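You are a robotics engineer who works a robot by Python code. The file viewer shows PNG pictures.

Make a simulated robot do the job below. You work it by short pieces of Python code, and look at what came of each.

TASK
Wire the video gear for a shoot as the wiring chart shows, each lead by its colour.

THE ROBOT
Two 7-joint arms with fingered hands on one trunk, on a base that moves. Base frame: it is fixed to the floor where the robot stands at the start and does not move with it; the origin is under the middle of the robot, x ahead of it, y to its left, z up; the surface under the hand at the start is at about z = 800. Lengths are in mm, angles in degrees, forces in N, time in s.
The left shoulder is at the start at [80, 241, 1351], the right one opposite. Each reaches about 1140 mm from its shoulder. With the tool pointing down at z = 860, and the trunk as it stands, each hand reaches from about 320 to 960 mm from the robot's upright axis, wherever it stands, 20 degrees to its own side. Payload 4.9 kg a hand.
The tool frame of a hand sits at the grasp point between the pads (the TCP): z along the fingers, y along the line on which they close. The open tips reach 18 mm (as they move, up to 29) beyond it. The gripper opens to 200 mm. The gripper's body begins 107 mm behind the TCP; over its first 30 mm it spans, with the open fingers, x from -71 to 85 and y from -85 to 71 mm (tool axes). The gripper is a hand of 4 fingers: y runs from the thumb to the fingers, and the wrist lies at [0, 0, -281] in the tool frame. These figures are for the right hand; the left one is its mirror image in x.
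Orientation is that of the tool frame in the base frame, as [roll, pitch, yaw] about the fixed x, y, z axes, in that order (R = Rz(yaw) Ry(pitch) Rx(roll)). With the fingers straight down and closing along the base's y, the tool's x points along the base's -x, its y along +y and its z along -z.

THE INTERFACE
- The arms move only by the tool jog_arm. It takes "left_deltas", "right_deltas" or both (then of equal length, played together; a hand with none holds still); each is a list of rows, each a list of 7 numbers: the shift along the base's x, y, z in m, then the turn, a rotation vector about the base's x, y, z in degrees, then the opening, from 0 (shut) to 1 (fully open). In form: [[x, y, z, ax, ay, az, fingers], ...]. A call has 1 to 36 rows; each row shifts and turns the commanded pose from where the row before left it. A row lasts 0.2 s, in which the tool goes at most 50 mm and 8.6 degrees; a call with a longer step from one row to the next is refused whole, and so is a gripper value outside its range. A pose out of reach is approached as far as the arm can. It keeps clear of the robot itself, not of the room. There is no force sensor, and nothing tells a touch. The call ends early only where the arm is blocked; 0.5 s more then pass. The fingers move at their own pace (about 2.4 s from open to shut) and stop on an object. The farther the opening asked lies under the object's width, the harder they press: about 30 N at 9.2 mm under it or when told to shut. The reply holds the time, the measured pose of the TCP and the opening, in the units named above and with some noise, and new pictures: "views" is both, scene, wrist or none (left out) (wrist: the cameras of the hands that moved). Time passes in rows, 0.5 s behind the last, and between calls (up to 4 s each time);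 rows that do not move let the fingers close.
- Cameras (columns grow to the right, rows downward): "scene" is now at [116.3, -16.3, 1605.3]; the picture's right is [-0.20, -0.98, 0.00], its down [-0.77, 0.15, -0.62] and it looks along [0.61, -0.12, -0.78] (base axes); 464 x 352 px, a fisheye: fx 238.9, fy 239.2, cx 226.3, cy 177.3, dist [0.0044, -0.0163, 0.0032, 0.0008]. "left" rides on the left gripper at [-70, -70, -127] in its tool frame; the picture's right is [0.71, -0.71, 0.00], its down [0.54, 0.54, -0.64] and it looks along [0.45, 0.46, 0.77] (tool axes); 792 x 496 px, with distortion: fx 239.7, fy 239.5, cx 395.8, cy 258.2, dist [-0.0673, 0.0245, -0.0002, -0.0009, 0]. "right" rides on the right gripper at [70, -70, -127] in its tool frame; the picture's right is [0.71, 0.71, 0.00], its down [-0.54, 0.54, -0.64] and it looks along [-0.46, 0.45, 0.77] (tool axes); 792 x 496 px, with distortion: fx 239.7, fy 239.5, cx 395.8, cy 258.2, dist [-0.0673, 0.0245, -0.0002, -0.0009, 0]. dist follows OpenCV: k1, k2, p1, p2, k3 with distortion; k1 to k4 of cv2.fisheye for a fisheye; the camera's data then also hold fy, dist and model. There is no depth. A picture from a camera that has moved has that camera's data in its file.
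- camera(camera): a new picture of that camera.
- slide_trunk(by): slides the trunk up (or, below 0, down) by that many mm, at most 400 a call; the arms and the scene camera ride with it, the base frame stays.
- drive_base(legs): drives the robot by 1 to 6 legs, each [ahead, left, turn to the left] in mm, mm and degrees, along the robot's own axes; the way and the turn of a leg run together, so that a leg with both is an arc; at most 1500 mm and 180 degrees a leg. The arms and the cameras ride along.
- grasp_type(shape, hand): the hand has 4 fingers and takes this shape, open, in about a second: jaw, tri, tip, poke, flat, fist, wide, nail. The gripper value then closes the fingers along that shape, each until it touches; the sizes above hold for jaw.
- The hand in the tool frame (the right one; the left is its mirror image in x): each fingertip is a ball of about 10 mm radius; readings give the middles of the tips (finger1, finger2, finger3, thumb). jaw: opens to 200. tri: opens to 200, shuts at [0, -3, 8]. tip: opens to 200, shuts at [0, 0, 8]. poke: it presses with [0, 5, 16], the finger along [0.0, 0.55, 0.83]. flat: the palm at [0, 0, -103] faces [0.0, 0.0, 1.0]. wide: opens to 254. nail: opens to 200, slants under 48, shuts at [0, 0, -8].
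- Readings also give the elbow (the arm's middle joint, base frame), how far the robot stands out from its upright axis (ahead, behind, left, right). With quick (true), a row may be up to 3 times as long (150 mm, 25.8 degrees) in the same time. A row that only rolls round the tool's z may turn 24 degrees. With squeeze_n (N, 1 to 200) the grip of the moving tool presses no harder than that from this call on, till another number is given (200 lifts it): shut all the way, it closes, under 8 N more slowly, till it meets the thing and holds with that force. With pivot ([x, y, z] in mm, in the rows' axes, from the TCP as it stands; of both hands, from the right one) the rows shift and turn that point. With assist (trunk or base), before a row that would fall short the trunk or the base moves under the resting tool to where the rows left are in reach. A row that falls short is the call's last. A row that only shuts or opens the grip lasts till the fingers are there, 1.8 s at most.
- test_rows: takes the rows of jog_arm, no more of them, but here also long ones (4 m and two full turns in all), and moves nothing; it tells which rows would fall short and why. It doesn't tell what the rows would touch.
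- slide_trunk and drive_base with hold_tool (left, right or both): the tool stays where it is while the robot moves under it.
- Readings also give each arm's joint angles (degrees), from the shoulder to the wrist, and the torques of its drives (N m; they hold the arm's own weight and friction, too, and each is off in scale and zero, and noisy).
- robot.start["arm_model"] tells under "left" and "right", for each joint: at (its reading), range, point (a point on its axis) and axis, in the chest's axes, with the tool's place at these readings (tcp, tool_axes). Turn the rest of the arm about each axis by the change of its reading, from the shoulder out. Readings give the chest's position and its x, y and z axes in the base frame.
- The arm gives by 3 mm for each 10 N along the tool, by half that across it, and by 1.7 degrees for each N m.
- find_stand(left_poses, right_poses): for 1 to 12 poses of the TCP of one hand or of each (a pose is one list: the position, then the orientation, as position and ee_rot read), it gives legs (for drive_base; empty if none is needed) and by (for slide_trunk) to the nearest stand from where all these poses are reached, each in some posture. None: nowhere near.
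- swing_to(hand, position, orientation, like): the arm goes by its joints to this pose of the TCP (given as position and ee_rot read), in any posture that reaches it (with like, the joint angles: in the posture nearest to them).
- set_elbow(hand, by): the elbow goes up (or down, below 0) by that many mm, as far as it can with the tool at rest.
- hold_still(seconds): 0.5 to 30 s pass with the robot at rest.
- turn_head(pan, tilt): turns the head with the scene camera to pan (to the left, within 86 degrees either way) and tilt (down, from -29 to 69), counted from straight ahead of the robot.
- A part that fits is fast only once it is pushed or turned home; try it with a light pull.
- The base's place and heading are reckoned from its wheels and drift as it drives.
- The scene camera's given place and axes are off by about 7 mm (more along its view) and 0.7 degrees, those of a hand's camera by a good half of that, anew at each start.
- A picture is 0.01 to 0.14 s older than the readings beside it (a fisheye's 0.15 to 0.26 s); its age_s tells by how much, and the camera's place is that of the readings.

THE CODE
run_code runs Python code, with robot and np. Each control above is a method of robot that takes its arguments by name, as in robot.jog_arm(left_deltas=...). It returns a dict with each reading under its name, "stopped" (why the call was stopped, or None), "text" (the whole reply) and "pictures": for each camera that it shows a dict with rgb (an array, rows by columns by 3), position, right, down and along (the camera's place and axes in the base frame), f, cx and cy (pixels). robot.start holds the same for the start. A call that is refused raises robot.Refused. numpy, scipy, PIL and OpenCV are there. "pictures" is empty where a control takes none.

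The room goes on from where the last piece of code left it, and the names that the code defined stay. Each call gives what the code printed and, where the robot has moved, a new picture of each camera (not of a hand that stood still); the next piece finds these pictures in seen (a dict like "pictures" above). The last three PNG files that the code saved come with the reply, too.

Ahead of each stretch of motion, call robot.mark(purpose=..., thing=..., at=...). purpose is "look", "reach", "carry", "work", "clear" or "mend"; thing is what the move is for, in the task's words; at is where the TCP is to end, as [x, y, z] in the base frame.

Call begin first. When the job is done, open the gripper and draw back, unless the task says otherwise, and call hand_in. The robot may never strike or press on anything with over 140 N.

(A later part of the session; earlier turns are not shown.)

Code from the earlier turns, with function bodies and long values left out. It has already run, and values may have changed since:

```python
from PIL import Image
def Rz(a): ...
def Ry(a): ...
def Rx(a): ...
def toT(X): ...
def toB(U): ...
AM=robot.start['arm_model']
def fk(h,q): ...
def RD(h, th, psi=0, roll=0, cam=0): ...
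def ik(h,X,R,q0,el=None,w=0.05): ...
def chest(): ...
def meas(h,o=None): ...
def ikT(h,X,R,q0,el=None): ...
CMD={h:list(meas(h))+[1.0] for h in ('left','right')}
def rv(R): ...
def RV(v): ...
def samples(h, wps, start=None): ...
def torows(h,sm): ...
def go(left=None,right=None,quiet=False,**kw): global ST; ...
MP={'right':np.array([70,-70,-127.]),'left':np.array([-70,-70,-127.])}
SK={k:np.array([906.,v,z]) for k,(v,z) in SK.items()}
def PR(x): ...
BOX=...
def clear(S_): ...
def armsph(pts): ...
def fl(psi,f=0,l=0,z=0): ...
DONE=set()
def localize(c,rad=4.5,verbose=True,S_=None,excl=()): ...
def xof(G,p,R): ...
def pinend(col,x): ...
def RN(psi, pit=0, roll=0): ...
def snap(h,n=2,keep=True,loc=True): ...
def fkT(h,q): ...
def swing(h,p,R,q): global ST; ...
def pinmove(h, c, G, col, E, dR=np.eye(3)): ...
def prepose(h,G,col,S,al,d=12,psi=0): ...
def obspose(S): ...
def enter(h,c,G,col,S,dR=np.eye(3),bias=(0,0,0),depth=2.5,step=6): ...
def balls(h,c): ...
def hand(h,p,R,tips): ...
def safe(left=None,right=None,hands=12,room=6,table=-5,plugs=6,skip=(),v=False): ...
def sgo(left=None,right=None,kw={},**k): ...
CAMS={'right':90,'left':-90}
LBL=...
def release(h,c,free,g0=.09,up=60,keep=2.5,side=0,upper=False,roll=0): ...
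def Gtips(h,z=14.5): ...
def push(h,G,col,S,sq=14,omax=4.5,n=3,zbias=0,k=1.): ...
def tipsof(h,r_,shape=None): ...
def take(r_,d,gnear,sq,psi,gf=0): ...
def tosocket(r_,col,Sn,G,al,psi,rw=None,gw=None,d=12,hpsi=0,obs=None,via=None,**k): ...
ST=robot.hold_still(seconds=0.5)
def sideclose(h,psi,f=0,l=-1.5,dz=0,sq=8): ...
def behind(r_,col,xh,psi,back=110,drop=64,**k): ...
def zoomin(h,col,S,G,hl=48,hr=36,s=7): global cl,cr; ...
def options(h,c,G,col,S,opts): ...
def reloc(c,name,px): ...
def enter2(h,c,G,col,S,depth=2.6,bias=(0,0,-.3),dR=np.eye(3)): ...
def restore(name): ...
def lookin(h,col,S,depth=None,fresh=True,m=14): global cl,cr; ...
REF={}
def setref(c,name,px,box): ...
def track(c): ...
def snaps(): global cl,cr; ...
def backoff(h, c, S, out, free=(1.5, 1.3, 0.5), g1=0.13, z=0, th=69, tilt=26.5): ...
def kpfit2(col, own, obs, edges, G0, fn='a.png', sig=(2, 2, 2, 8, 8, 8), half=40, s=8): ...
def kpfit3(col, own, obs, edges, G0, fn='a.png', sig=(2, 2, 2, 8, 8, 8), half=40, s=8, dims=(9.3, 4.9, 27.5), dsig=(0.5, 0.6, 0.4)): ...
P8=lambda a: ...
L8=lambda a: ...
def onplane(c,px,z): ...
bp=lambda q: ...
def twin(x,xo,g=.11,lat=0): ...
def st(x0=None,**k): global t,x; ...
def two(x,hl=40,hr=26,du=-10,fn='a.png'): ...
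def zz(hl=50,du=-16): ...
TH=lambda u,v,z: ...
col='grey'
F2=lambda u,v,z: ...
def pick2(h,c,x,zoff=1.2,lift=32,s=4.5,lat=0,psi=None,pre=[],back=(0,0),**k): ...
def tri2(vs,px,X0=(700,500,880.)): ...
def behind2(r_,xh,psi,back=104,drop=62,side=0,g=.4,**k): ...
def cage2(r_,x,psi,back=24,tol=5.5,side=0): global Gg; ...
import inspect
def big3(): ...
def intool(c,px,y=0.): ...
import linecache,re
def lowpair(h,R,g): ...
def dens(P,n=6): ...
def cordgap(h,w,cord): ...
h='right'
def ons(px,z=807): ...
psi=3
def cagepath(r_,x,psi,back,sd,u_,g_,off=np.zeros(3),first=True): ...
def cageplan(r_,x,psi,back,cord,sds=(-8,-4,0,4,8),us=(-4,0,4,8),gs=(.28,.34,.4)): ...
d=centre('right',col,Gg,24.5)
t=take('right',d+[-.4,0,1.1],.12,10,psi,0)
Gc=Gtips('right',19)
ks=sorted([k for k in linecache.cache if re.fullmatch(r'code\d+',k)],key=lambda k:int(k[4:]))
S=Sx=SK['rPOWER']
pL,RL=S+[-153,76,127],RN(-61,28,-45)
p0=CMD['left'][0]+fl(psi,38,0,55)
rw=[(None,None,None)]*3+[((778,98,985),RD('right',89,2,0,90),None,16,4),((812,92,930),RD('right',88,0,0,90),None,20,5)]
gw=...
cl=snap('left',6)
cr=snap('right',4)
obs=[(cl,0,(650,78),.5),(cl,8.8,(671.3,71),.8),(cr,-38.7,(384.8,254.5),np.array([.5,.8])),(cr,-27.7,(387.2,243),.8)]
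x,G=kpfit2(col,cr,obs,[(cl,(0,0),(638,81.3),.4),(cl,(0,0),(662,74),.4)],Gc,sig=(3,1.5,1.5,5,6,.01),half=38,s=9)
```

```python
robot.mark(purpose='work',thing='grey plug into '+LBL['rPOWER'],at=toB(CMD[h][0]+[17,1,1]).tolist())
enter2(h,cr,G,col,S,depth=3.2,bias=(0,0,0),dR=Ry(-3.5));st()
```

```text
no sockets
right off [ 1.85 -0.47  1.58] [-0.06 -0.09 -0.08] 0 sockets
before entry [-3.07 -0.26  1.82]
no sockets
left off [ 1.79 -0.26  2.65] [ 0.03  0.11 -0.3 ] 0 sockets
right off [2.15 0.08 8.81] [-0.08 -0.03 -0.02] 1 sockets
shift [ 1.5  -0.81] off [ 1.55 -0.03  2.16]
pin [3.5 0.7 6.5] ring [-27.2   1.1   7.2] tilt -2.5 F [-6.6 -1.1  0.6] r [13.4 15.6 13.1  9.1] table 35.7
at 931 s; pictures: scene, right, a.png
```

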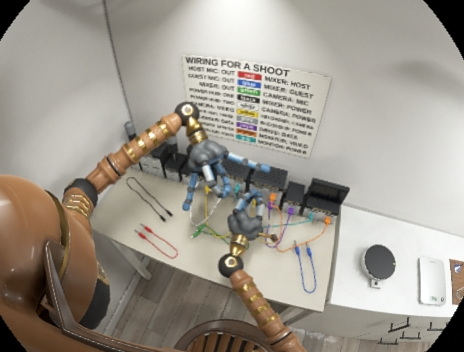

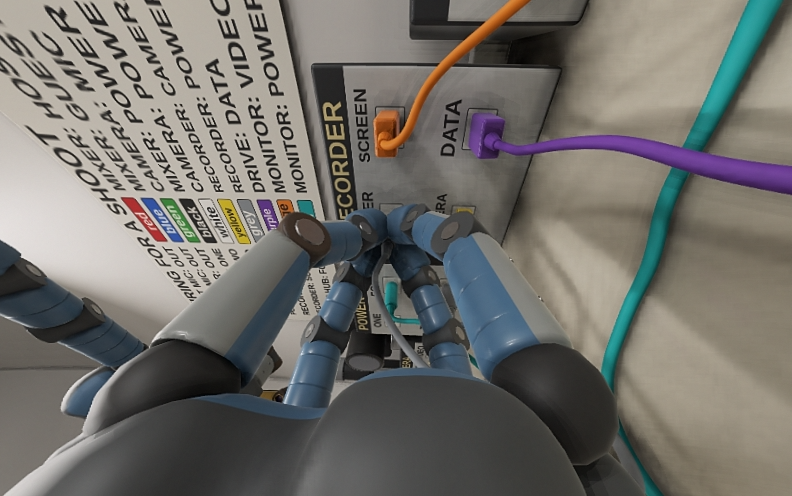

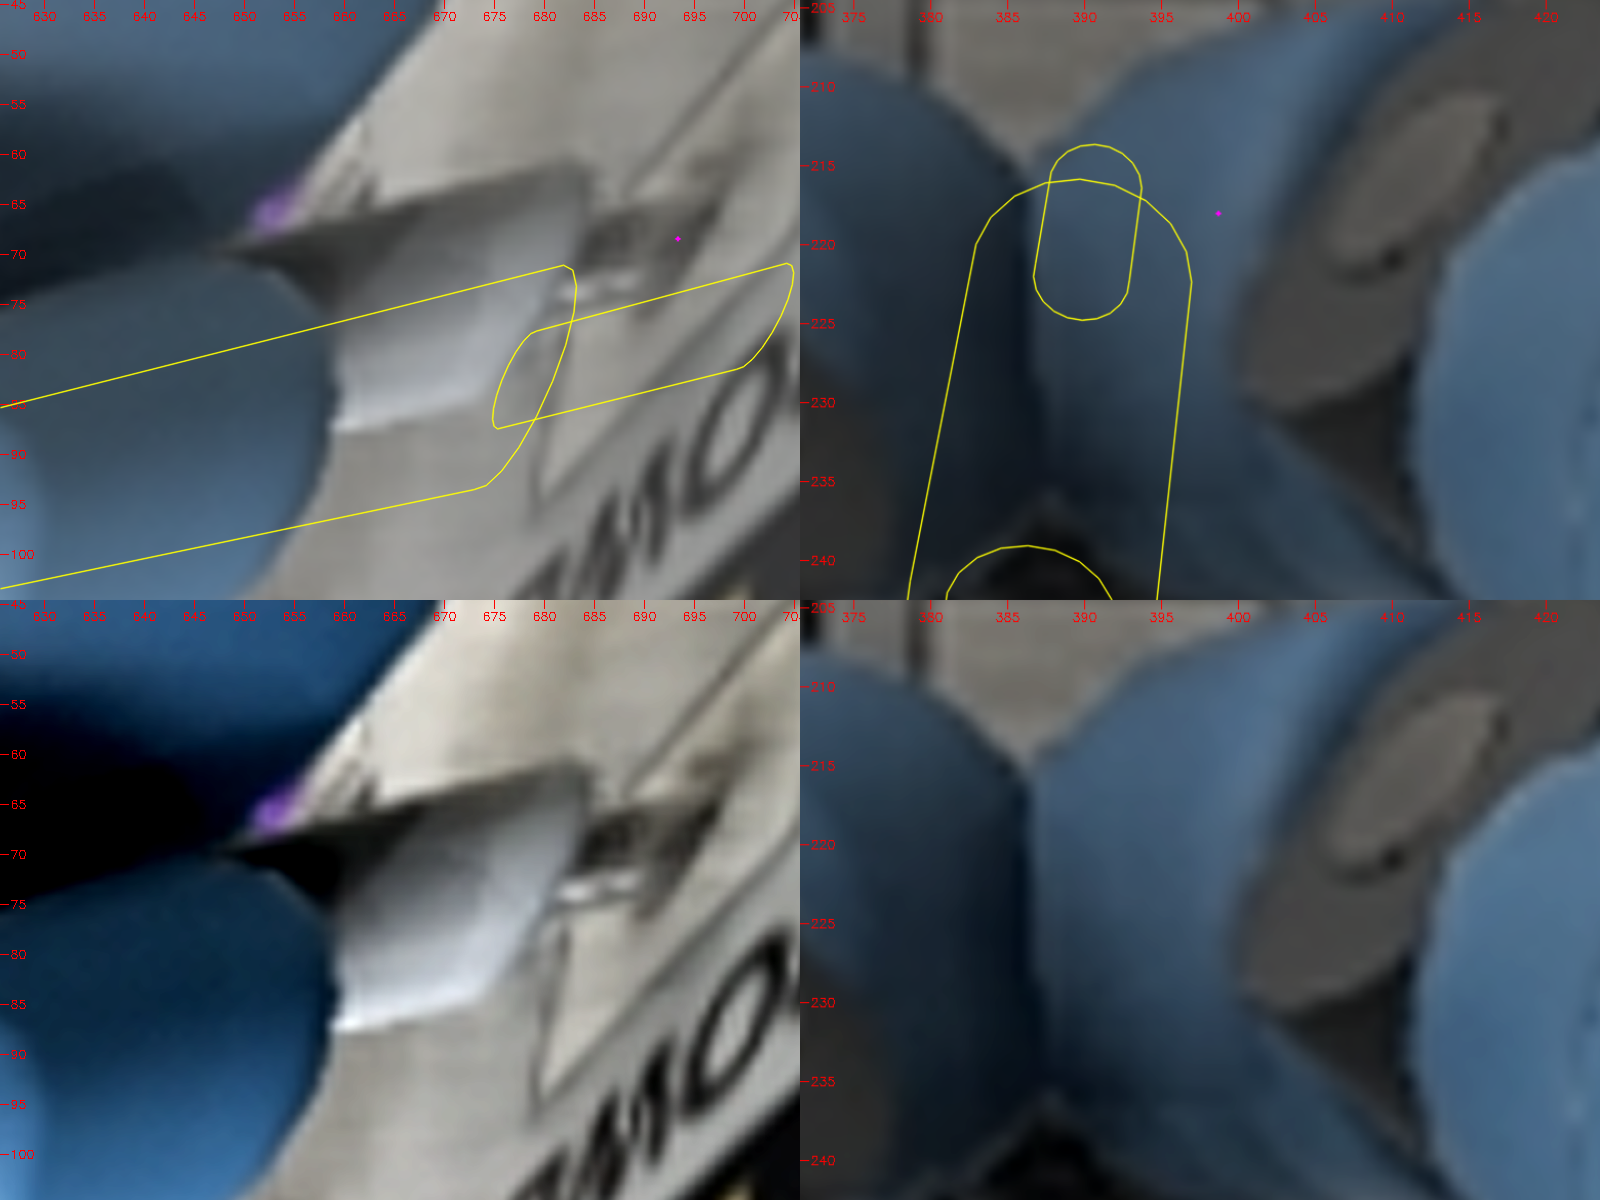

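```python
print(cr['ob'],cr['tcp0'][0]-cr['cmd'][0]);print(pinend(col,xof(G,*cr['tcp0']))-S)
EXCL={'rPOWER','rCAMERA','rDATA','rSCREEN','FOUR','THREE','TWO'}
p,R,_=CMD[h]
go(right=[(p+[10,-1.4,.3],R,None,1.8)],quiet=True);st(np.r_[S-[13.85,0,0],0,0,0])
```

```text
[('cMIC', array([430.18, 383.08]))] [1.49 0.18 2.76]
[2.84 0.82 0.42]
no sockets
left off [ 1.63 -0.29  2.73] [ 0.03  0.11 -0.3 ] 0 sockets
no sockets
right off [-2.69  0.86  1.27] [-0.08 -0.13  0.14] 0 sockets
shift [ 1.8  -1.09] off [ 1.45 -0.05  2.26]
pin [ 8.7  0.2 -0.7] ring [-22.    0.5  -0.2] tilt -2.6 F [-15.8  -1.9   2.1] r [13.4 15.6 12.2  9.1] table 28.2
at 933 s; pictures: scene, right, a.png
```

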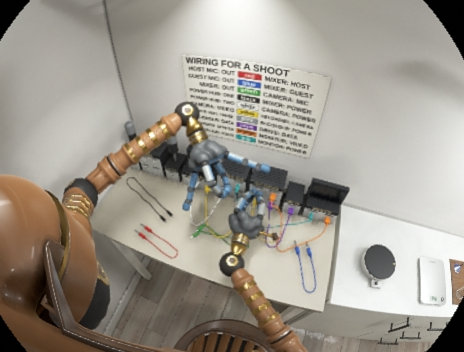

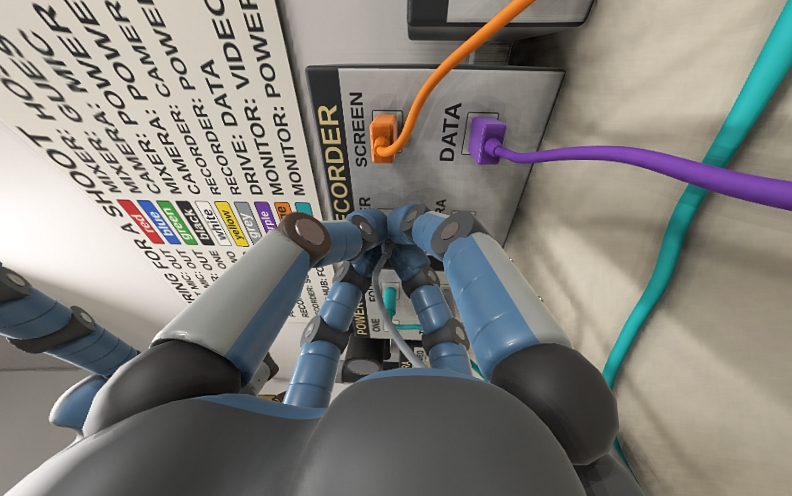

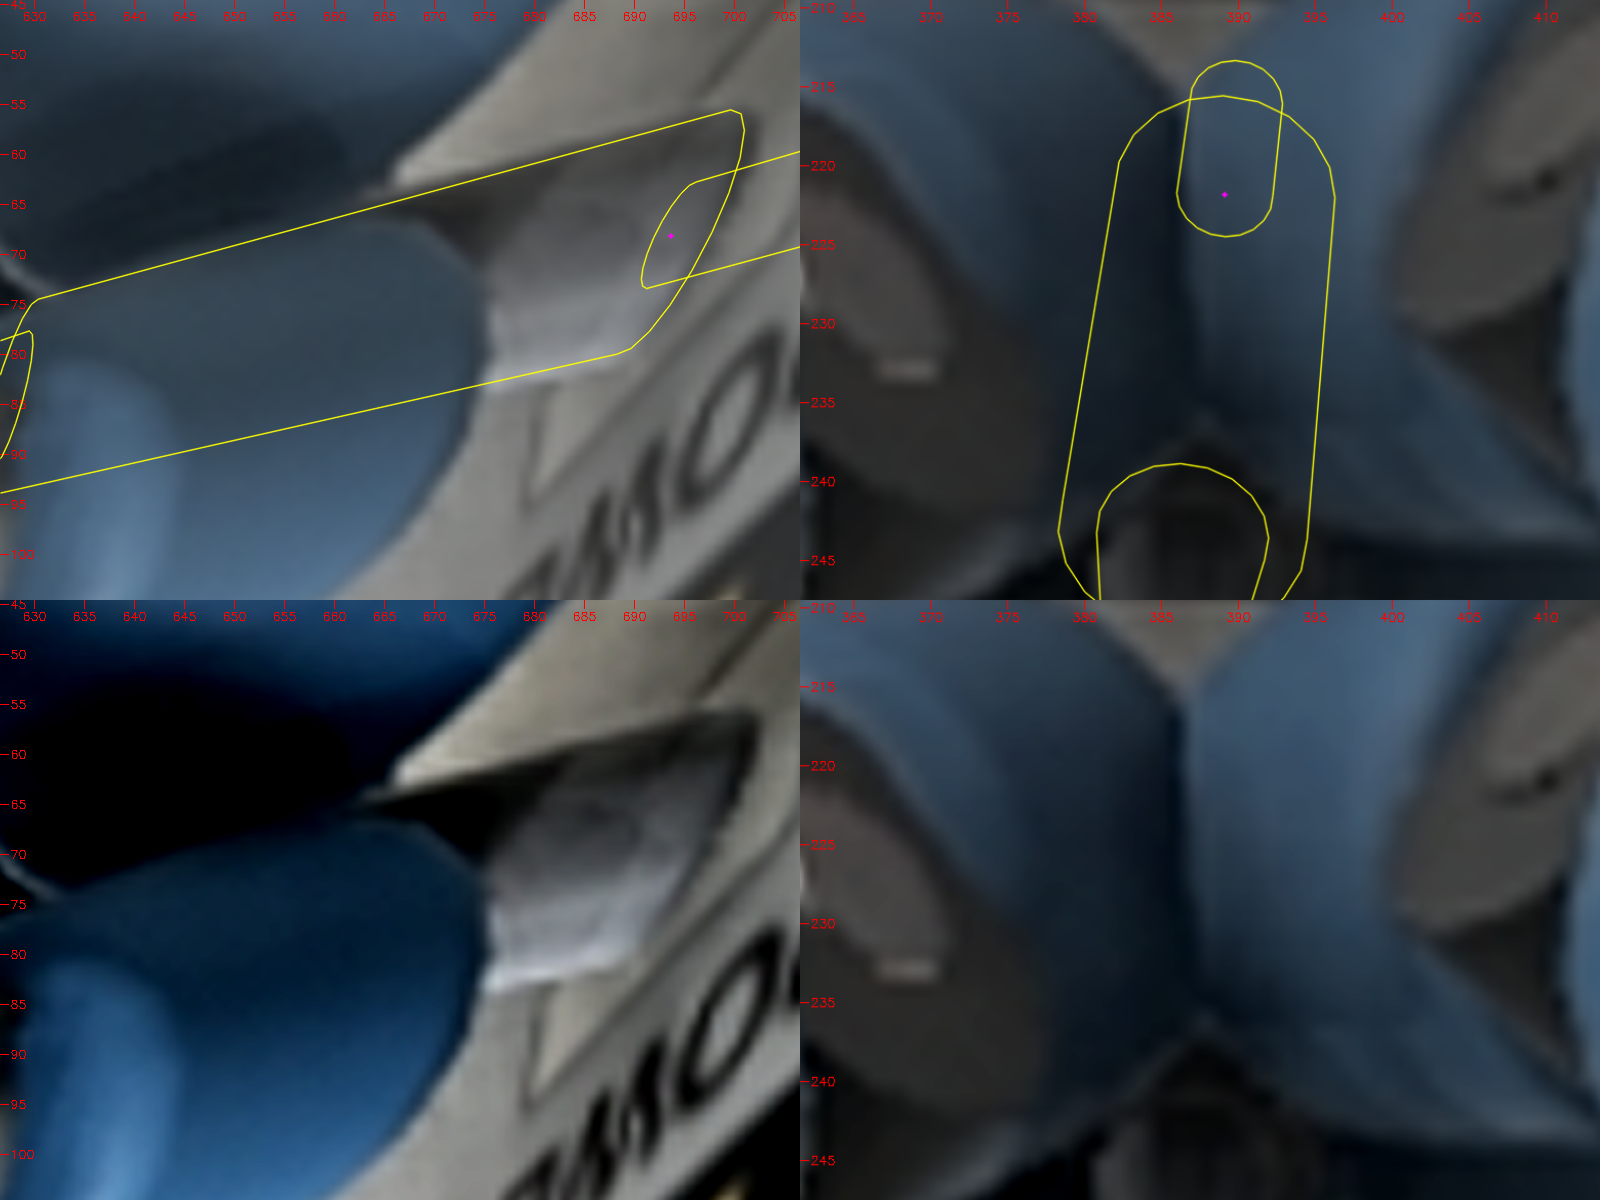

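```python
pl0=CMD['left'][0]
p,R,_=CMD[h];w=release(h,cr,(1.5,.6,1.2),g0=.09,keep=.8,upper=True)[:4];p0=w[2][0]
w=[(p+[1,-.3,0],R,0,2)]+w+[(p0+[-55,0,3],Ry(3)@R,.3,15,5),(p0+[-100,0,14],Ry(10)@R,.34,18,5)]
wl=[(pl0+[-6,45,38],RN(-57,25,-42),None,12),((730,275,1075),RN(-50,16,-28),None,14)]
robot.mark(purpose='clear',thing='grey plug, seated',at=toB(w[-1][0]).tolist())
sgo(left=wl,right=w,table=-5,room=0,plugs=-3,hands=6,kw=dict(quiet=True));DONE.add('rPOWER');EXCL=set();REF.clear();cl=snap('left');cr=snap('right');cs=snap('scene')
Image.fromarray(cr['rgb'][60:400,280:720]).resize((1320,1020),Image.LANCZOS).save('a.png')
print(BOX);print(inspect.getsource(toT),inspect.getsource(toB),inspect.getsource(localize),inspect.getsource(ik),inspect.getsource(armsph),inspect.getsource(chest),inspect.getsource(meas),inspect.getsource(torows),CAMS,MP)
```

```text
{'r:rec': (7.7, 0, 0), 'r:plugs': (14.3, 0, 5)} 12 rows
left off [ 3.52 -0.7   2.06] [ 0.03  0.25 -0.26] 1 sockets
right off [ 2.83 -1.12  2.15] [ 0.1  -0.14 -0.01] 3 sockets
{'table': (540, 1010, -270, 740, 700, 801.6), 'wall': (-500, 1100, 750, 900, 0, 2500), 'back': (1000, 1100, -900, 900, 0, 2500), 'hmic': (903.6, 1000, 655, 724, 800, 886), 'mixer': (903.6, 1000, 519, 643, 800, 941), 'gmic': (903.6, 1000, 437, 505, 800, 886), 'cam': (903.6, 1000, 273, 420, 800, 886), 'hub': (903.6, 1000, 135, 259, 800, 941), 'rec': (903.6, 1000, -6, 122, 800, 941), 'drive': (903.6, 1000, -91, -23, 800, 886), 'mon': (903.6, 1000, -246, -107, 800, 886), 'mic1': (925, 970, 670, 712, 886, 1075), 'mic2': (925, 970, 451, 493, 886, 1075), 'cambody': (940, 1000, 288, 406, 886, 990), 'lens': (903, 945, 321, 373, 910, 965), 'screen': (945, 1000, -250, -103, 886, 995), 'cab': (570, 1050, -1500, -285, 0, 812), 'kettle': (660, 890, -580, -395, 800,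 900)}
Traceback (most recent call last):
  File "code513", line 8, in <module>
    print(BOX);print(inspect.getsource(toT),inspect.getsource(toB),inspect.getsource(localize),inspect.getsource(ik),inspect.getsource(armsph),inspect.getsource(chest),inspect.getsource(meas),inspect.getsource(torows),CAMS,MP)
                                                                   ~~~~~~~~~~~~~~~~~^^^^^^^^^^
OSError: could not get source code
at 936 s; pictures: scene, right, left, a.png
```

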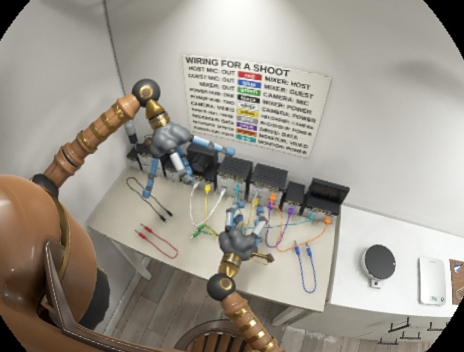

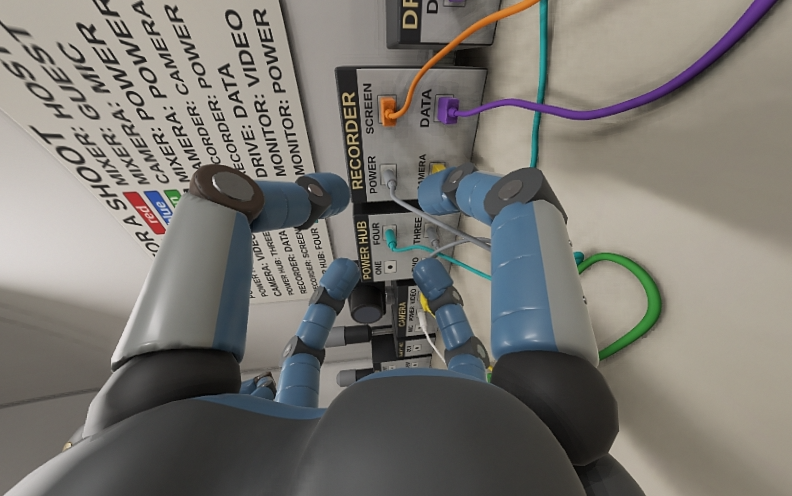

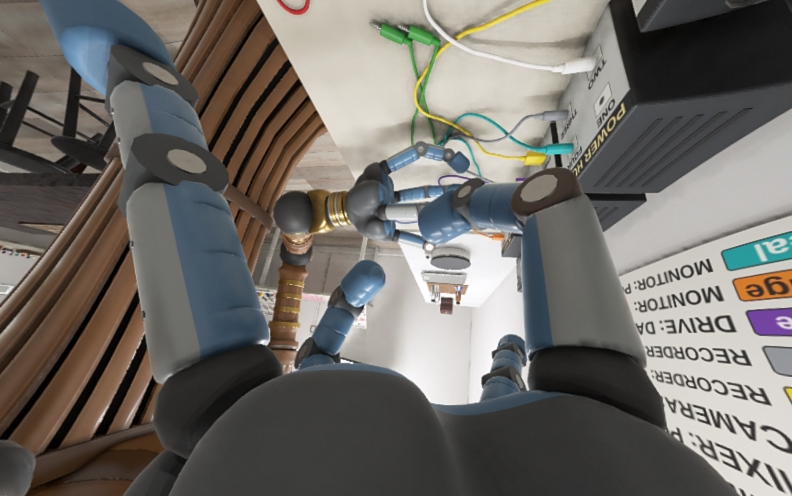

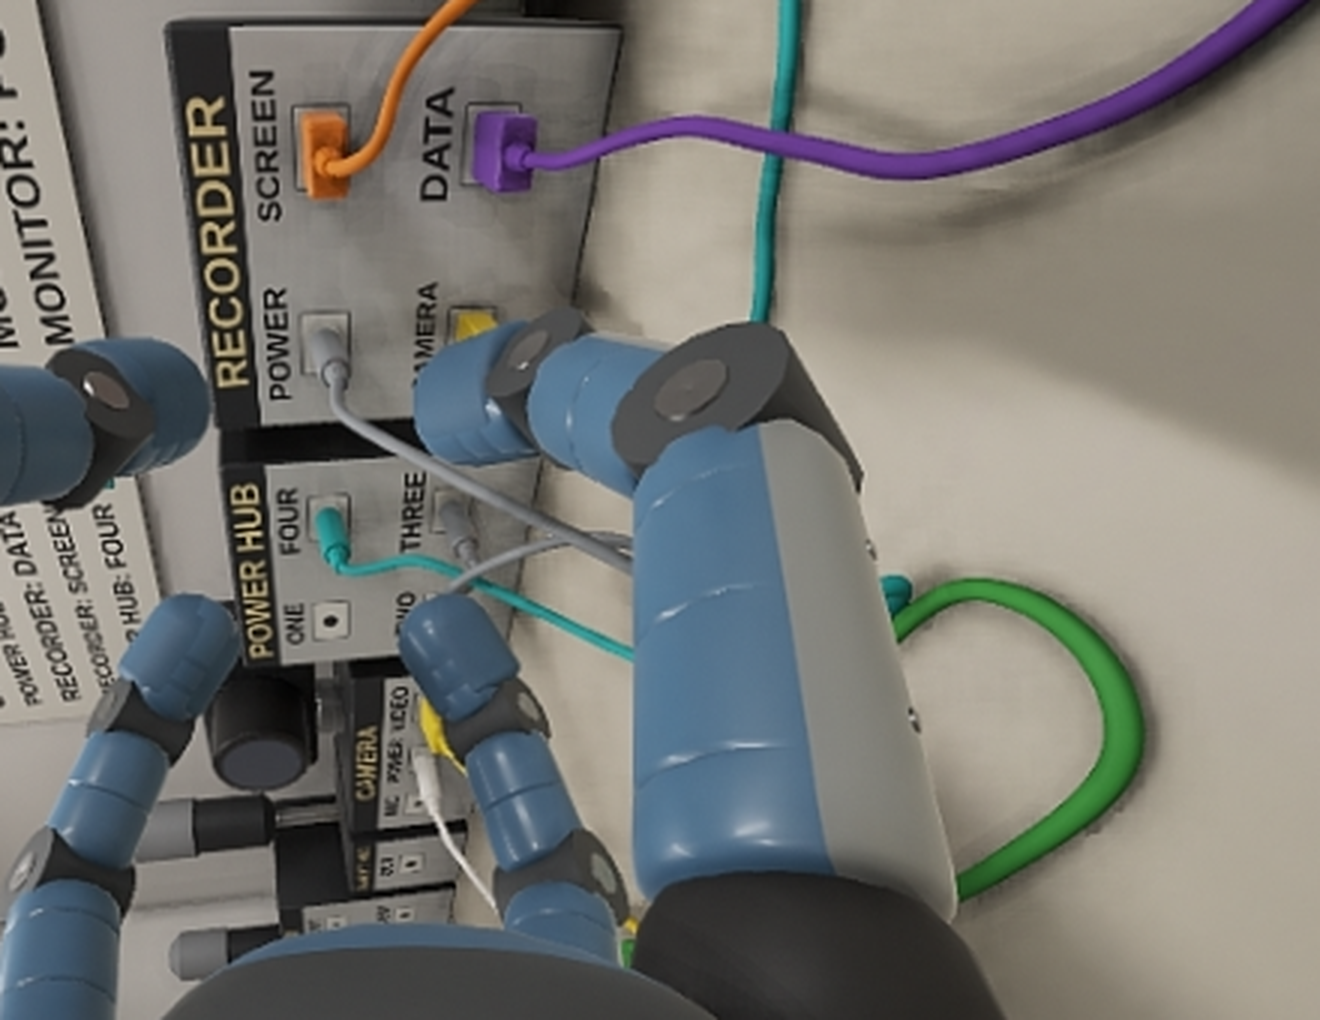

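```python
print(np.array(AM['left']['range']).T,np.array(AM['right']['range']).T);c0,A0=chest();print(toT(c0),ST['robot x, y, heading'])
def RG(h,psi,pit=0,roll=0): return Rz(psi)@Ry(-pit)@Rx(roll)@np.diag([1.,-1,-1])@(np.eye(3) if h=='left' else Rz(180))
def ikW(h,X,R,st_,q0,el=None):
    c=np.array(st_[:3],float);A=Rz(st_[3]);q,e,p=ik(h,A.T@(np.array(X,float)-c),A.T@R,np.array(q0,float),None if el is None else el-c[2]);return q,e,p@A.T+c
qr=np.array([-50,-75,100,110,-70,85,0.]);print(ST['left_joint angles'],ST['right_joint angles'])
qL=np.array(ST['left_joint angles']);qR=np.array(ST['right_joint angles'])
p_,R_,pts=fk('left',qL);M=np.diag([1,-1,1.])
for sg in ([-1,-1,-1,1,-1,1,-1],[-1,-1,-1,1,-1,-1,-1],[1,-1,-1,1,-1,1,-1],[-1,1,-1,1,-1,1,-1]):
    p2,R2,_=fk('right',qL*sg);print(sg,(M@p_-p2).round(1),rv((M@R_@np.diag([-1,1,1.]))@R2.T).round(1))
```

```text
[[-107.  -66. -147.    2. -164. -115. -172.]
 [ 107.  124.  147.  147.  164.  115.  172.]] [[-107.  -66. -147.    2. -164. -115. -172.]
 [ 107.  124.  147.  147.  164.  115.  172.]]
[ 218.48  -20.98 1348.5 ] [173.0, -132.4, -31.0]
[74.6, 68.1, -77.9, 115.6, 105.9, -99.8, -99.7] [-18.8, -8.7, -37.2, 109.2, -78.4, -57.2, -64.4]
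[-1, -1, -1, 1, -1, 1, -1] [ 128.8  347.1 -344.3] [ 107.7 -130.1  -52.4]
[-1, -1, -1, 1, -1, -1, -1] [152.7 264.8 202.3] [ 31.9 -15.3  44.9]
[1, -1, -1, 1, -1, 1, -1] [ 907.  -249.  -340.7] [ -83.4 -119.    -8.3]
[-1, 1, -1, 1, -1, 1, -1] [  -0.2 -115.4    0.1] [ 35.    0.  -77.9]
at 936 s; pictures: none, as the robot has not moved
```

```python
import itertools
bb=[]
for sg in itertools.product([1,-1],repeat=7):
    p2,R2,_=fk('right',qL*sg);bb.append((np.linalg.norm(M@p_-p2)+np.linalg.norm(rv((M@R_@np.diag([-1,1,1.]))@R2.T)),sg))
bb.sort();print(bb[:3]);SGN=np.array(bb[0][1])
qg=np.array([50,80,-100,110,90,-90,0.])*SGN;qi=np.array([-22,10,-41,89,-65,-66,-59.])*SGN
def tryall(st_):
    print('STAND',st_)
    for nm,X,R in [('pick blue',(760,-120,802),RG('right',27)),('pick red',(637,465,802),RG('right',80)),('pick twin',(700,540,802),RG('right',-140)),('pick blk',(720,410,802),RG('right',-113)),('H500',(782,500,1007),RG('right',0,-15)),('H600',(782,600,1007),RG('right',0,-15)),('lift',(700,480,1245),RG('right',0,22)),
                   ('obs691',(751,615,966),RG('right',61,28,45)),('obs611u',(751,535,1021),RG('right',61,28,45))]:
        best=None
        for q7 in (-120,0,120):
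            q,e,p=ikW('right',X,R,st_,np.r_[qg[:6],q7])
            if best is None or e<best[1]-.1: best=(q,e,p)
        q,e,p=best;print('  R',nm,q.round(),round(e,1),p[3].round(),round(np.linalg.norm(p[5]-p[1])))
    for v_,z_,cm,th in [(227,895,-90,89),(395,850,-90,76),(472,850,-90,78),(611,850,-90,78),(691,850,90,78),(611,895,-90,89)]:
        R=RD('left',th,0,0,cm);o=[]
        for el in (900,1000,1100):
            best=None
            for q5,q7 in ((65,60),(0,120),(-60,-120),(65,-120),(-60,170),(0,-60)):
                q,e,p=ikW('left',(854,v_,z_),R,st_,np.r_[qi[:4],q5,qi[5],q7],el)
                if best is None or e<best[1]-.1: best=(q,e,p)
            q,e,p=best;print('  L',v_,z_,el,q.round(),round(e,1),p[3].round())
tryall((218,-21,1350,0));tryall((218,110,1350,20))
```

```text
[(np.float64(0.8659501586905292), (1, 1, 1, 1, 1, 1, 1)), (np.float64(161.3341482344175), (1, 1, 1, 1, 1, 1, -1)), (np.float64(191.02030954624925), (1, 1, 1, 1, -1, -1, -1))]
STAND (218, -21, 1350, 0)
  R pick blue [  43.   65. -108.  111.   60.  -84.  -43.] 0.0 [ 613. -502. 1149.] 557
  R pick red [-48.  70. -88.  33.  77. -75. -88.] 0.0 [ 545.   78. 1201.] 848
  R pick twin [-58.  72. -89.  11.  85. -66. 119.] 54.9 [ 487.  121. 1217.] 864
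  R pick blk [-38.  72. -96.  38.  83. -73. 101.] 0.0 [ 600.   34. 1211.] 840
  R H500 [-48.  84. -76.  11.  88. -86. -31.] 61.1 [ 558.   99. 1316.] 864
  R H600 [-52.  84. -68.  11.  79. -78. -27.] 120.0 [ 536.  114. 1316.] 864
  R lift [ -44.   97.  -79.   50.   66. -103.   -1.] 0.0 [ 582.   76. 1414.] 816
  R obs691 [ -45.   75.  -79.   11.  129.  -59. -124.] 53.8 [ 569.   76. 1246.] 864
  R obs611u [ -42.   77.  -66.   11.  117.  -72. -123.] 2.1 [ 596.   59. 1270.] 864
  L 227 895 900 [ 11. -23.  -6. 115.  53.  -7. 169.] 0.0 [161. 190. 922.]
  L 227 895 1000 [ 84. -43. -40. 115.  70. -48. 124.] 0.0 [ 291.  -60. 1000.]
  L 227 895 1100 [107. -57. -38. 115.  62. -71. 113.] 0.1 [ 422. -115. 1081.]
  L 395 850 900 [ 21. -15.   8. 112.  55. -35. 170.] 0.0 [218. 196. 908.]
  L 395 850 1000 [ 15. -16.  13. 112.  55. -34. 172.] 0.1 [211. 208. 909.]
  L 395 850 1100 [-81. -60.  45. 112. -55. -35. -27.] 0.0 [ 265.  592. 1100.]
  L 472 850 900 [ 17. -10.  20. 106.  67. -41. 160.] 0.0 [249. 221. 903.]
  L 472 850 1000 [-58. -42.  57. 106. -10.  -5. -91.] 0.0 [ 175.  476. 1000.]
  L 472 850 1100 [-75. -59.  49. 106. -68. -25. -14.] 0.0 [ 230.  588. 1100.]
  L 611 850 900 [ 24.   4.  32.  92.  70. -59. 150.] 0.0 [347. 268. 907.]
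  L 611 850 1000 [-11.  40. 106.  92.  39. -91. 126.] 0.1 [572. 206. 999.]
  L 611 850 1100 [  -1.   58.  120.   92.   17. -101.  107.] 0.0 [ 663.  252. 1099.]
  L 691 850 900 [ 58.  12.   1.  81.  74. -61. -34.] 0.0 [366. 336. 923.]
  L 691 850 1000 [  5.  38.  92.  81.  40. -89. -53.] 0.0 [562. 286. 997.]
  L 691 850 1100 [ 11.  58. 113.  81.  14. -99. -73.] 0.0 [ 648.  329. 1099.]
  L 611 895 900 [ 24.   4.  32.  92.  83. -57. 141.] 0.0 [343. 266. 906.]
  L 611 895 1000 [-11.  40. 107.  92.  50. -93. 125.] 0.0 [ 572.  208. 1000.]
  L 611 895 1100 [   0.   58.  121.   92.   27. -107.  108.] 0.0 [ 661.  257. 1098.]
STAND (218, 110, 1350, 20)
  R pick blue [  84.   79. -124.  125.   60.  -70.  -47.] 0.0 [ 594. -465. 1243.] 474
  R pick red [   1.   70. -103.   89.   70.  -77.  -58.] 0.0 [ 752.   81. 1188.] 672
  R pick twin [ -8.  70. -98.  68.  74. -76. 149.] 0.0 [ 722.  141. 1196.] 761
  R pick blk [  12.   66. -100.   90.   66.  -81.  125.] 0.0 [ 767.    6. 1164.] 667
  R H500 [  1.  83. -89.  66.  98. -89.  -6.] 0.0 [ 776.   93. 1297.] 767
  R H600 [-19.  83. -85.  34.  97. -92. -18.] 0.0 [ 691.  220. 1303.] 847
  R lift [  -0.  108.  -88.   97.   89. -100.   26.] 0.0 [ 753.   97. 1493.] 633
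  R obs691 [  6.  62. -74.  67. 101. -61. -97.] 0.0 [ 748.   44. 1149.] 763
  R obs611u [ 17.  59. -72.  84.  95. -68. -89.] 0.0 [ 757.  -34. 1131.] 696
  L 227 895 900 [  0. -11. -34. 104. 109.  14. 110.] 0.0 [170. 324. 904.]
  L 227 895 1000 [ 34. -20. -56. 104. 164.   4.  45.] 0.1 [159. 238. 921.]
  L 227 895 1100 [ 34. -20. -56. 104. 164.   4.  45.] 0.3 [159. 238. 921.]
  L 395 850 900 [-75. -17.  47. 108. 164.  23.  74.] 0.0 [173. 465. 915.]
  L 395 850 1000 [-107.  -36.   57.  108.  140.   35.  120.] 0.1 [229. 606. 974.]
  L 395 850 1100 [100. -59. -49. 108.  39. -66. 117.] 0.0 [ 420.   58. 1099.]
  L 472 850 900 [ 34. -11. -32. 105.  46. -30. 172.] 0.0 [197. 311. 904.]
  L 472 850 1000 [ 97. -41. -58. 105.  46. -60. 133.] 0.0 [ 363.  130. 1000.]
  L 472 850 1100 [107. -52. -54. 105.  41. -70. 121.] 0.2 [ 435.  112. 1057.]
  L 611 850 900 [ 13.  -1.   1.  97.  61. -38. 162.] 0.0 [234. 381. 903.]
  L 611 850 1000 [ 13.  -1.   1.  97.  61. -38. 162.] 0.0 [234. 381. 903.]
  L 611 850 1100 [ 13.  -1.   1.  97.  61. -38. 162.] 0.0 [234. 381. 903.]
  L 691 850 900 [ 19.   5.   3.  90.  66. -45. -24.] 0.0 [269. 416. 909.]
  L 691 850 1000 [ -42.   39.  103.   90. -139.   78.  129.] 0.0 [478. 299. 999.]
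  L 691 850 1100 [-32.  58. 119.  90.  22. -89. -70.] 0.0 [ 575.  323. 1099.]
  L 611 895 900 [ 14.  -2.  -0.  97.  80. -35. 146.] 0.0 [230. 378. 902.]
  L 611 895 1000 [ 14.  -2.  -0.  97.  80. -35. 146.] 0.0 [230. 378. 902.]
  L 611 895 1100 [ 14.  -2.  -0.  97.  80. -35. 146.] 0.0 [230. 378. 902.]
at 936 s; pictures: none, as the robot has not moved
```

```python
def tryall(st_):
    print('STAND',st_)
    for nm,X,R in [('pick blue',(760,-120,802),RG('right',27)),('pick blue2',(760,-165,802),RG('right',27)),('pick red',(637,465,802),RG('right',80)),('pick twin',(700,540,802),RG('right',-140)),('H250',(782,250,1007),RG('right',0,-15)),('H570',(782,570,1007),RG('right',10,-15)),('obs691',(751,615,1000),RG('right',61,28,45))]:
        best=None
        for q7 in (-120,0,120):
            q,e,p=ikW('right',X,R,st_,np.r_[qg[:6],q7])
            if best is None or e<best[1]-.1: best=(q,e,p)
        q,e,p=best;print('  R',nm,q.round(),round(e,1),p[3].round(),round(np.linalg.norm(p[5]-p[1])))
    for u_,v_,z_,ps,th in [(854,227,895,0,89),(854,395,850,0,76),(854,472,850,0,78),(854,611,850,0,78),(840,691,850,6,78),(865,691,840,6,68),(854,611,895,0,89),(757,250,1014,0,90),(757,450,1014,5,90),(757,570,1014,10,90),(650,450,960,5,76),(650,250,960,0,76)]:
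        R=RD('left',th,ps,0,90);o=[]
        for q0 in ([10,0,0,100,60,-30,-24],[-40,-30,50,105,-40,-20,60]):
            q,e,p=ikW('left',(u_,v_,z_),R,st_,np.array(q0,float));o+=[q.round().astype(int),round(e,1),p[3].round().astype(int)]
        print('  L',u_,v_,z_,*o)
tryall((218,75,1350,26));tryall((218,110,1350,18))
print(robot.test_rows(left_deltas=[[0,0,.01,0,0,0,.2]])['text'])
```

```text
STAND (218, 75, 1350, 26)
  R pick blue [  87.   81. -127.  127.   59.  -68.  -41.] 0.0 [ 633. -475. 1256.] 457
  R pick blue2 [  89.   87. -130.  127.   61.  -61.  -44.] 0.0 [ 621. -490. 1300.] 460
  R pick red [   4.   69. -103.   87.   70.  -77.  -56.] 0.0 [ 762.   83. 1187.] 680
  R pick twin [ -5.  68. -94.  66.  72. -78. 149.] 0.0 [ 726.  139. 1184.] 767
  R H250 [ 38.  90. -99. 105. 103. -80.   1.] 0.0 [ 836. -159. 1344.] 591
  R H570 [-11.  84. -88.  41.  98. -93. -23.] 0.0 [ 722.  190. 1306.] 835
  R obs691 [ 10.  61. -70.  70.  96. -63. -92.] 0.0 [ 763.   40. 1149.] 754
  L 854 227 895 [  5  -9 -39 102 125  10 -85] 0.0 [162 284 903] [-15  -7 -22 102 -62 -13 104] 0.0 [166 306 902]
  L 854 395 850 [  0  -6 -14 104  27 -25  16] 0.0 [176 311 901] [-49  -7  29 104  18 -23  31] 0.0 [169 352 902]
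  L 854 472 850 [  3  -4  -9 100  48 -28  -4] 0.0 [192 324 901] [-53  -6  43 100  44 -24   4] 0.0 [181 357 902]
  L 854 611 850 [ 10   4  -1  91  63 -40 -20] 0.0 [242 370 908] [-105  -14  101   91   67  -27  -10] 0.0 [198 448 919]
  L 840 691 850 [ 12   7   3  88  63 -39 -21] 0.0 [256 388 913] [-104  -36   82   88   49   -6   32] 0.0 [166 586 986]
  L 865 691 840 [ 11  12   2  87  45 -45  -4] 0.0 [283 405 921] [-107  -33   90   90   40  -21   38] 18.1 [183 571 975]
  L 854 611 895 [ 10   4   0  91  82 -36 -36] 0.0 [238 367 907] [-103  -31   80   91  -25    6  101] 0.0 [167 556 965]
  L 757 250 1014 [ 17 -27 -41 128  16 -19  12] 0.0 [ 74 187 936] [-47 -18   5 128 -39 -26  83] 0.0 [ 90 363 912]
  L 757 450 1014 [  4 -17  -9 127  40 -26   6] 0.0 [105 274 910] [-54 -22  35 127   0 -19  58] 0.0 [ 73 411 923]
  L 757 570 1014 [  9 -11  -2 122  50 -31  -1] 0.0 [147 301 903] [-66 -24  56 122  12 -17  54] 0.0 [ 79 455 932]
  L 650 450 960 [  8 -29  -4 137  38 -41   6] 0.0 [ 29 221 940] [-49 -37  29 137   1 -29  62] 0.0 [-32 437 970]
  L 650 250 960 [  1 -38 -27 138   2 -28  26] 0.0 [-30 197 974] [-41 -31  -4 138 -32 -36  75] 0.0 [-10 374 946]
STAND (218, 110, 1350, 18)
  R pick blue [  83.   75. -121.  124.   60.  -74.  -50.] 0.0 [ 577. -467. 1218.] 480
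  R pick blue2 [  84.   83. -126.  123.   63.  -65.  -51.] 0.0 [ 574. -484. 1272.] 484
  R pick red [  -1.   70. -103.   87.   70.  -77.  -59.] 0.0 [ 744.   78. 1188.] 679
  R pick twin [-11.  70. -97.  66.  74. -76. 147.] 0.0 [ 711.  141. 1195.] 768
  R H250 [ 31.  88. -98. 102. 102. -84.  -3.] 0.0 [ 807. -159. 1330.] 606
  R H570 [-18.  83. -84.  38.  94. -95. -26.] 0.0 [ 698.  199. 1299.] 840
  R obs691 [  4.  64. -73.  67. 102. -62. -96.] 0.0 [ 748.   44. 1167.] 763
  L 854 227 895 [ 13 -14 -42 105 111  11 -76] 0.0 [165 301 908] [-38  -9  -1 105 -73 -22 118] 0.0 [185 374 902]
  L 854 395 850 [  3 -12 -13 109  19 -23  23] 0.0 [171 336 904] [-47 -13  27 109  -2 -21  53] 0.0 [167 412 906]
  L 854 472 850 [  6 -10  -6 106  43 -26   0] 0.0 [185 344 903] [-48 -13  38 106  28 -19  25] 0.0 [168 420 907]
  L 854 611 850 [ 12  -2   4  98  61 -39 -18] 0.0 [236 378 902] [-84 -29  72  98  46 -12  25] 0.0 [169 564 951]
  L 840 691 850 [ 15   1   8  95  62 -39 -19] 0.0 [252 393 904] [-88 -38  71  95   0  -7  81] 0.0 [162 624 989]
  L 865 691 840 [ 14   5   6  96  43 -45  -2] 0.0 [281 409 909] [-93 -26  88  96  37 -27  33] 0.0 [203 564 949]
  L 854 611 895 [ 13  -3   4  98  81 -35 -34] 0.0 [232 376 902] [-84 -30  70  98 -22   3  96] 0.0 [164 574 958]
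  L 757 250 1014 [ 24 -34 -42 130  18 -16   6] 0.0 [ 69 191 961] [-44 -21   2 130 -53 -31  95] 0.0 [109 417 917]
  L 757 450 1014 [  8 -23  -9 131  34 -23   9] 0.0 [ 94 297 923] [-44 -27  27 131 -20 -20  76] 0.0 [ 71 455 935]
  L 757 570 1014 [ 11 -17   1 127  47 -28   1] 0.0 [134 318 911] [-50 -28  44 127  -4 -17  68] 0.0 [ 74 484 941]
  L 650 450 960 [ 12 -37  -4 141  36 -35   6] 0.0 [ 12 242 968] [-41 -42  21 141 -16 -28  76] 0.0 [-31 483 994]
  L 650 250 960 [ -5 -40 -25 139 -24 -26  53] 0.0 [-33 286 983] [-41 -34  -7 139 -47 -40  88] 0.0 [ 16 440 955]
every row is in reach
left fingertips at the last pose, as now bent (base frame): [[753.0, -1.0, 1057.0], [747.0, -138.0, 1107.0], [796.0, -275.0, 1138.0], [798.0, -138.0, 1080.0]]
at 936 s; pictures: scene
```

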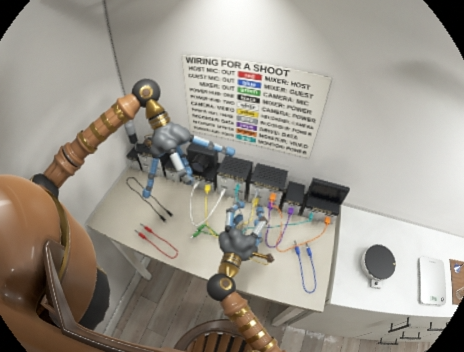

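```python
PLp,PLR=np.array([750,210,965.]),RD('left',74,0,0,90)
q1,e,pts=ikT('left',PLp,PLR,[0,-20,0,120,0,-35,45],920);print(q1.round(),e,pts[3].round())
q0=np.array(ST['left_joint angles']);mids=[]
for t_ in (.25,.5,.75):
    pp_,RR,pts=fkT('left',q0+(q1-q0)*t_);mids.append(RR);print(pp_.round(),RR[:,2].round(2),pts[3].round())
R0_=CMD['left'][1];print(rv(PLR@R0_.T),[rv(m_@R0_.T).round() for m_ in mids])
Rm=RV(rv(PLR@R0_.T)*.5)@R0_;print(Rm[:,2],Rm@MP['left'])
wr=[((740,60,975),RD('right',68,2,0,90),.34,22,6),((725,-80,1085),RD('right',32,6,0,90),.4,30,7),((720,-200,1160),RG('right',54),.4,30,7)]
Rm=RD('left',45,-30,0,90)@Rz(0);print([rv(RD('left',50,-25,0,c_)@R0_.T).round() for c_ in (-90,-45,0,45,90,135,180)])
```

```text
[ -2. -35.   0. 142.  -5. -34.  50.] 0.06549871825655564 [ 75. 230. 956.]
[ 859.   77. 1143.] [ 0.3  -0.77 -0.56] [ 506.  459. 1032.]
[ 914.   27. 1177.] [ 0.68 -0.71 -0.17] [440. 291. 929.]
[ 882.   92. 1071.] [ 0.92 -0.35 -0.16] [269. 197. 900.]
[-86.3   43.14 138.6 ] [array([-24.,  -6.,  37.]), array([-55.,  16.,  77.]), array([-75.,  41., 114.])]
[ 0.49 -0.81 -0.31] [-131.98   87.5   -29.2 ]
[array([ 12., -62.,  -1.]), array([ 24., -77., -43.]), array([ 36., -86., -89.]), array([  47.,  -85., -137.]), array([-41.,  52., 137.]), array([-28.,  15., 109.]), array([-15., -16.,  76.])]
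at 936 s; pictures: none, as the robot has not moved
```

```python
z_=R0_[:,2];th0=np.degrees(np.arccos(-z_[2]));ps0=np.degrees(np.arctan2(z_[1],z_[0]));print(th0,ps0,rv(RD('left',th0,ps0,0,0).T@R0_))
PLp=np.array([775,215,962.])
wl=[(None,None,None)]*3+[((745,265,1060),RD('left',42,-66,0,175),.4,22,8),((765,245,1020),RD('left',57,-36,0,135),.4,22,8),(PLp,PLR,.4,22,8)]
try: safe(left=wl,right=wr,v=True)
except RuntimeError as e: print(e)
q=q0.copy()
for p_,R_,g_ in samples('left',wl)[3::2]: q,e,pts=ikT('left',p_,R_,q,None);print(q.round(),pts[3].round(),(p_+R_@MP['left']).round())
```

```text
31.924710876962635 -112.59784565465763 [  0.    -0.   166.42]
{} 27 rows
left [  70.   68. -144.  115.  -39. -100. -100.    0.] [103.  73. -78. 142. 105. -30. 150.   0.]
right [ -86.  -10.  -45.  114.  -86. -115. -172.    0.] [ -2.  66.  68. 146. -31. -59. -72. 129.]
{'reach': 'right hand would fall short: row 11, 12, 13, 14, 15 (row 11: joint 4, 6, 7 at its end (1 is at the shoulder); short by 9.0 mm and 2.0 degrees; another posture of the arm reaches the last pose; with assist the robot looks for a place from which the rows are in reach)\nleft fingertips at the last pose,'}
[ 77.  64. -77. 117. 103. -99. -95.] [ 428.  604. 1158.] [ 750.  424. 1125.]
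[ 81.  55. -74. 122.  96. -98. -86.] [ 393.  582. 1102.] [ 718.  424. 1111.]
[ 85.  46. -71. 127.  88. -97. -77.] [ 362.  544. 1044.] [ 687.  414. 1096.]
[ 89.  36. -70. 131.  80. -98. -69.] [341. 492. 994.] [ 661.  397. 1078.]
[  91.   25.  -67.  133.   74. -101.  -61.] [332. 425. 950.] [ 640.  373. 1060.]
[  92.   14.  -65.  135.   66. -103.  -54.] [328. 347. 919.] [ 623.  344. 1045.]
[  94.    3.  -63.  138.   58. -105.  -49.] [329. 264. 903.] [ 611.  310. 1036.]
[  93.   -8.  -59.  141.   48. -105.  -44.] [332. 183. 902.] [ 607.  273. 1030.]
[  88.  -21.  -49.  142.   44. -100.  -44.] [322.  86. 920.] [ 606.  235. 1014.]
[ 84. -31. -42. 142.  42. -89. -41.] [299.  15. 949.] [ 612.  197. 1002.]
[ 77. -38. -37. 142.  41. -75. -35.] [261. -32. 978.] [625. 161. 997.]
[ 71. -44. -35. 141.  39. -59. -26.] [ 221.  -60. 1004.] [642. 130. 996.]
at 936 s; pictures: scene
```

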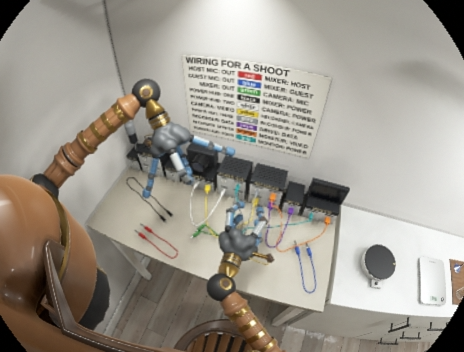

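```python
wr=[((742,50,985),RD('right',68,4,0,90),.34,24,6),((730,-60,1060),RD('right',56,14,0,90),.34,28,7)]
q=np.array(ST['right_joint angles'])
for p_,R_,g_ in samples('right',wr): q,e,pts=ikT('right',p_,R_,q,None)
print(q.round(),pts[3].round());qa=q
for tgt,Rt in (((720,-200,1160),RG('right',54)),((730,-170,1150),RG('right',30))):
    q1,e,pts=ikT('right',np.array(tgt,float),Rt,[55,85,-100,120,80,-85,-60],1350);print(q1.round(),e,pts[3].round())
    for t_ in np.linspace(0,1,7):
        pp_,RR,pts=fkT('right',qa+(q1-qa)*t_);a_=np.r_[hand('right',pp_,RR,tipsof('right',44,'jaw')),armsph(pts)];print('  ',pp_.round(),RR[:,2].round(2),pts[3].round(),min((round(float(v_[0])),k) for k,v_ in clear(a_).items()))
```

```text
[ -18.   -4.  -19.  147.  -21.  -90. -123.] [ 295. -248.  901.]
[  51.   89.  -76.  129.   98. -102.  -65.] 0.0002094832722294484 [ 601. -587. 1350.]
   [ 752.  -44. 1046.] [ 0.81  0.16 -0.57] [ 295. -248.  901.] (172, 'screen')
   [ 792.   40. 1140.] [ 0.77  0.44 -0.46] [ 413. -231.  918.] (113, 'table')
   [ 800.   83. 1216.] [ 0.67  0.62 -0.42] [ 524. -260.  966.] (102, 'cab')
   [ 791.   85. 1241.] [ 0.54  0.67 -0.51] [ 608. -328. 1038.] (102, 'kettle')
   [ 779.   36. 1219.] [ 0.41  0.56 -0.72] [ 651. -418. 1131.] (159, 'back')
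   [ 762.  -65. 1179.] [ 0.25  0.3  -0.92] [ 647. -512. 1237.] (169, 'back')
   [ 720. -200. 1160.] [ 0.  0. -1.] [ 601. -587. 1350.] (207, 'back')
[  47.   89.  -77.  127.   97. -101.  -39.] 0.0002779621418580755 [ 624. -563. 1350.]
   [ 752.  -44. 1046.] [ 0.81  0.16 -0.57] [ 295. -248.  901.] (172, 'screen')
   [ 789.   49. 1138.] [ 0.76  0.45 -0.46] [ 413. -229.  918.] (113, 'table')
   [ 794.  100. 1212.] [ 0.65  0.63 -0.42] [ 524. -254.  966.] (103, 'cab')
   [ 783.  108. 1235.] [ 0.52  0.68 -0.52] [ 610. -316. 1038.] (107, 'kettle')
   [ 773.   64. 1211.] [ 0.39  0.57 -0.72] [ 658. -400. 1131.] (168, 'back')
   [ 761.  -35. 1170.] [ 0.23  0.31 -0.92] [ 662. -489. 1237.] (180, 'back')
   [ 730. -170. 1150.] [ 0.  0. -1.] [ 624. -563. 1350.] (193, 'back')
at 936 s; pictures: none, as the robot has not moved
```

```python
robot.mark(purpose='reach',thing='red lead (right hand now picks)',at=toB(np.array([730,-170,1150.])).tolist())
sgo(right=[((752,45,980),RD('right',70,4,0,90),.34,24,6),((765,-70,1050),RD('right',58,8,0,90),.34,30,7)])
swing('right',np.array([730,-170,1150.]),RG('right',54),[50,88,-78,127,97,-101,-63])
print(ST['text'][:300])
```

```text
{} 9 rows
Traceback (most recent call last):
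  File "code521", line 2, in <module>
    sgo(right=[((752,45,980),RD('right',70,4,0,90),.34,24,6),((765,-70,1050),RD('right',58,8,0,90),.34,30,7)])
    ~~~^^^^^^^^^^^^^^^^^^^^^^^^^^^^^^^^^^^^^^^^^^^^^^^^^^^^^^^^^^^^^^^^^^^^^^^^^^^^^^^^^^^^^^^^^^^^^^^^^^^^^^^
  File "code151", line 35, in sgo
    safe(left,right,**k);return go(left=left,right=right,**kw)
    ~~~~^^^^^^^^^^^^^^^^
  File "code151", line 33, in safe
    if bad: raise RuntimeError(str(bad))
            ^^^^^^^^^^^^^^^^^^^^^^^^^^^^
RuntimeError: {'reach': 'right hand would fall short: row 9 (row 9: joint 4 at its end (1 is at the shoulder); short by 6.0 mm and 1.0 degrees; the last pose is in reach with the trunk moved by 50.0 mm; with assist the robot looks for a place from which the rows are in reach)\nright fingertips at the last pose, as now bent ('}
at 936 s; pictures: scene
```

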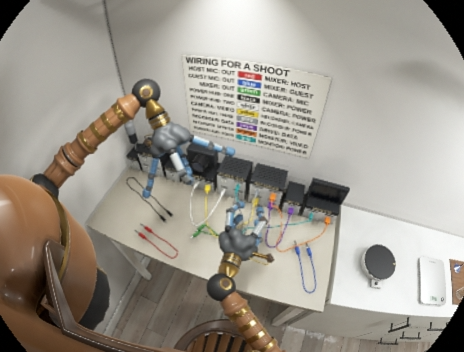

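```python
sgo(right=[((755,55,975),RD('right',71,4,0,90),.34,24,6),((765,-20,1035),RD('right',60,8,0,90),.34,30,7)])
swing('right',np.array([730,-170,1150.]),RG('right',54),[50,88,-78,127,97,-101,-63])
print(ST['text'][:300])
```

```text
{} 8 rows
right pos [ 768.24  -22.   1036.9 ] err [ 3.24 -2.    1.9 ] rot [ 0.07 -0.22  0.22] gap 68.1 q [ -12.2   -5.9  -28.5  143.1  -29.2  -81.6 -115.8] el [ 282.12 -245.69  899.4 ]
None
right pos [ 730.43 -168.74 1150.4 ] err [0.43 1.26 0.4 ] rot [ 0.08 -0.06  0.2 ] gap 68.1 q [  46.4   87.7  -75.1  128.4   97.2 -102.9  -61.9] el [ 630.2  -561.11 1333.6 ]
time_s: 944.3
left_position: [770.4, -141.8, 1077.7]
left_ee_rot: [151.8, -15.8, -81.1]
left_finger_gap: 39.3
left_shape: nail
left_fingertips: [[-142.8, -0.1, -11.1], [-1.0, 29.0, -8.6], [145.7, 0.6, -13.8], [0.1, -28.4, -8.1]]
left_joint angles: [74.8, 69.0, -77.6, 115.9, 106.9, -99.6, -99.5]
left
at 944 s; pictures: scene, right
```

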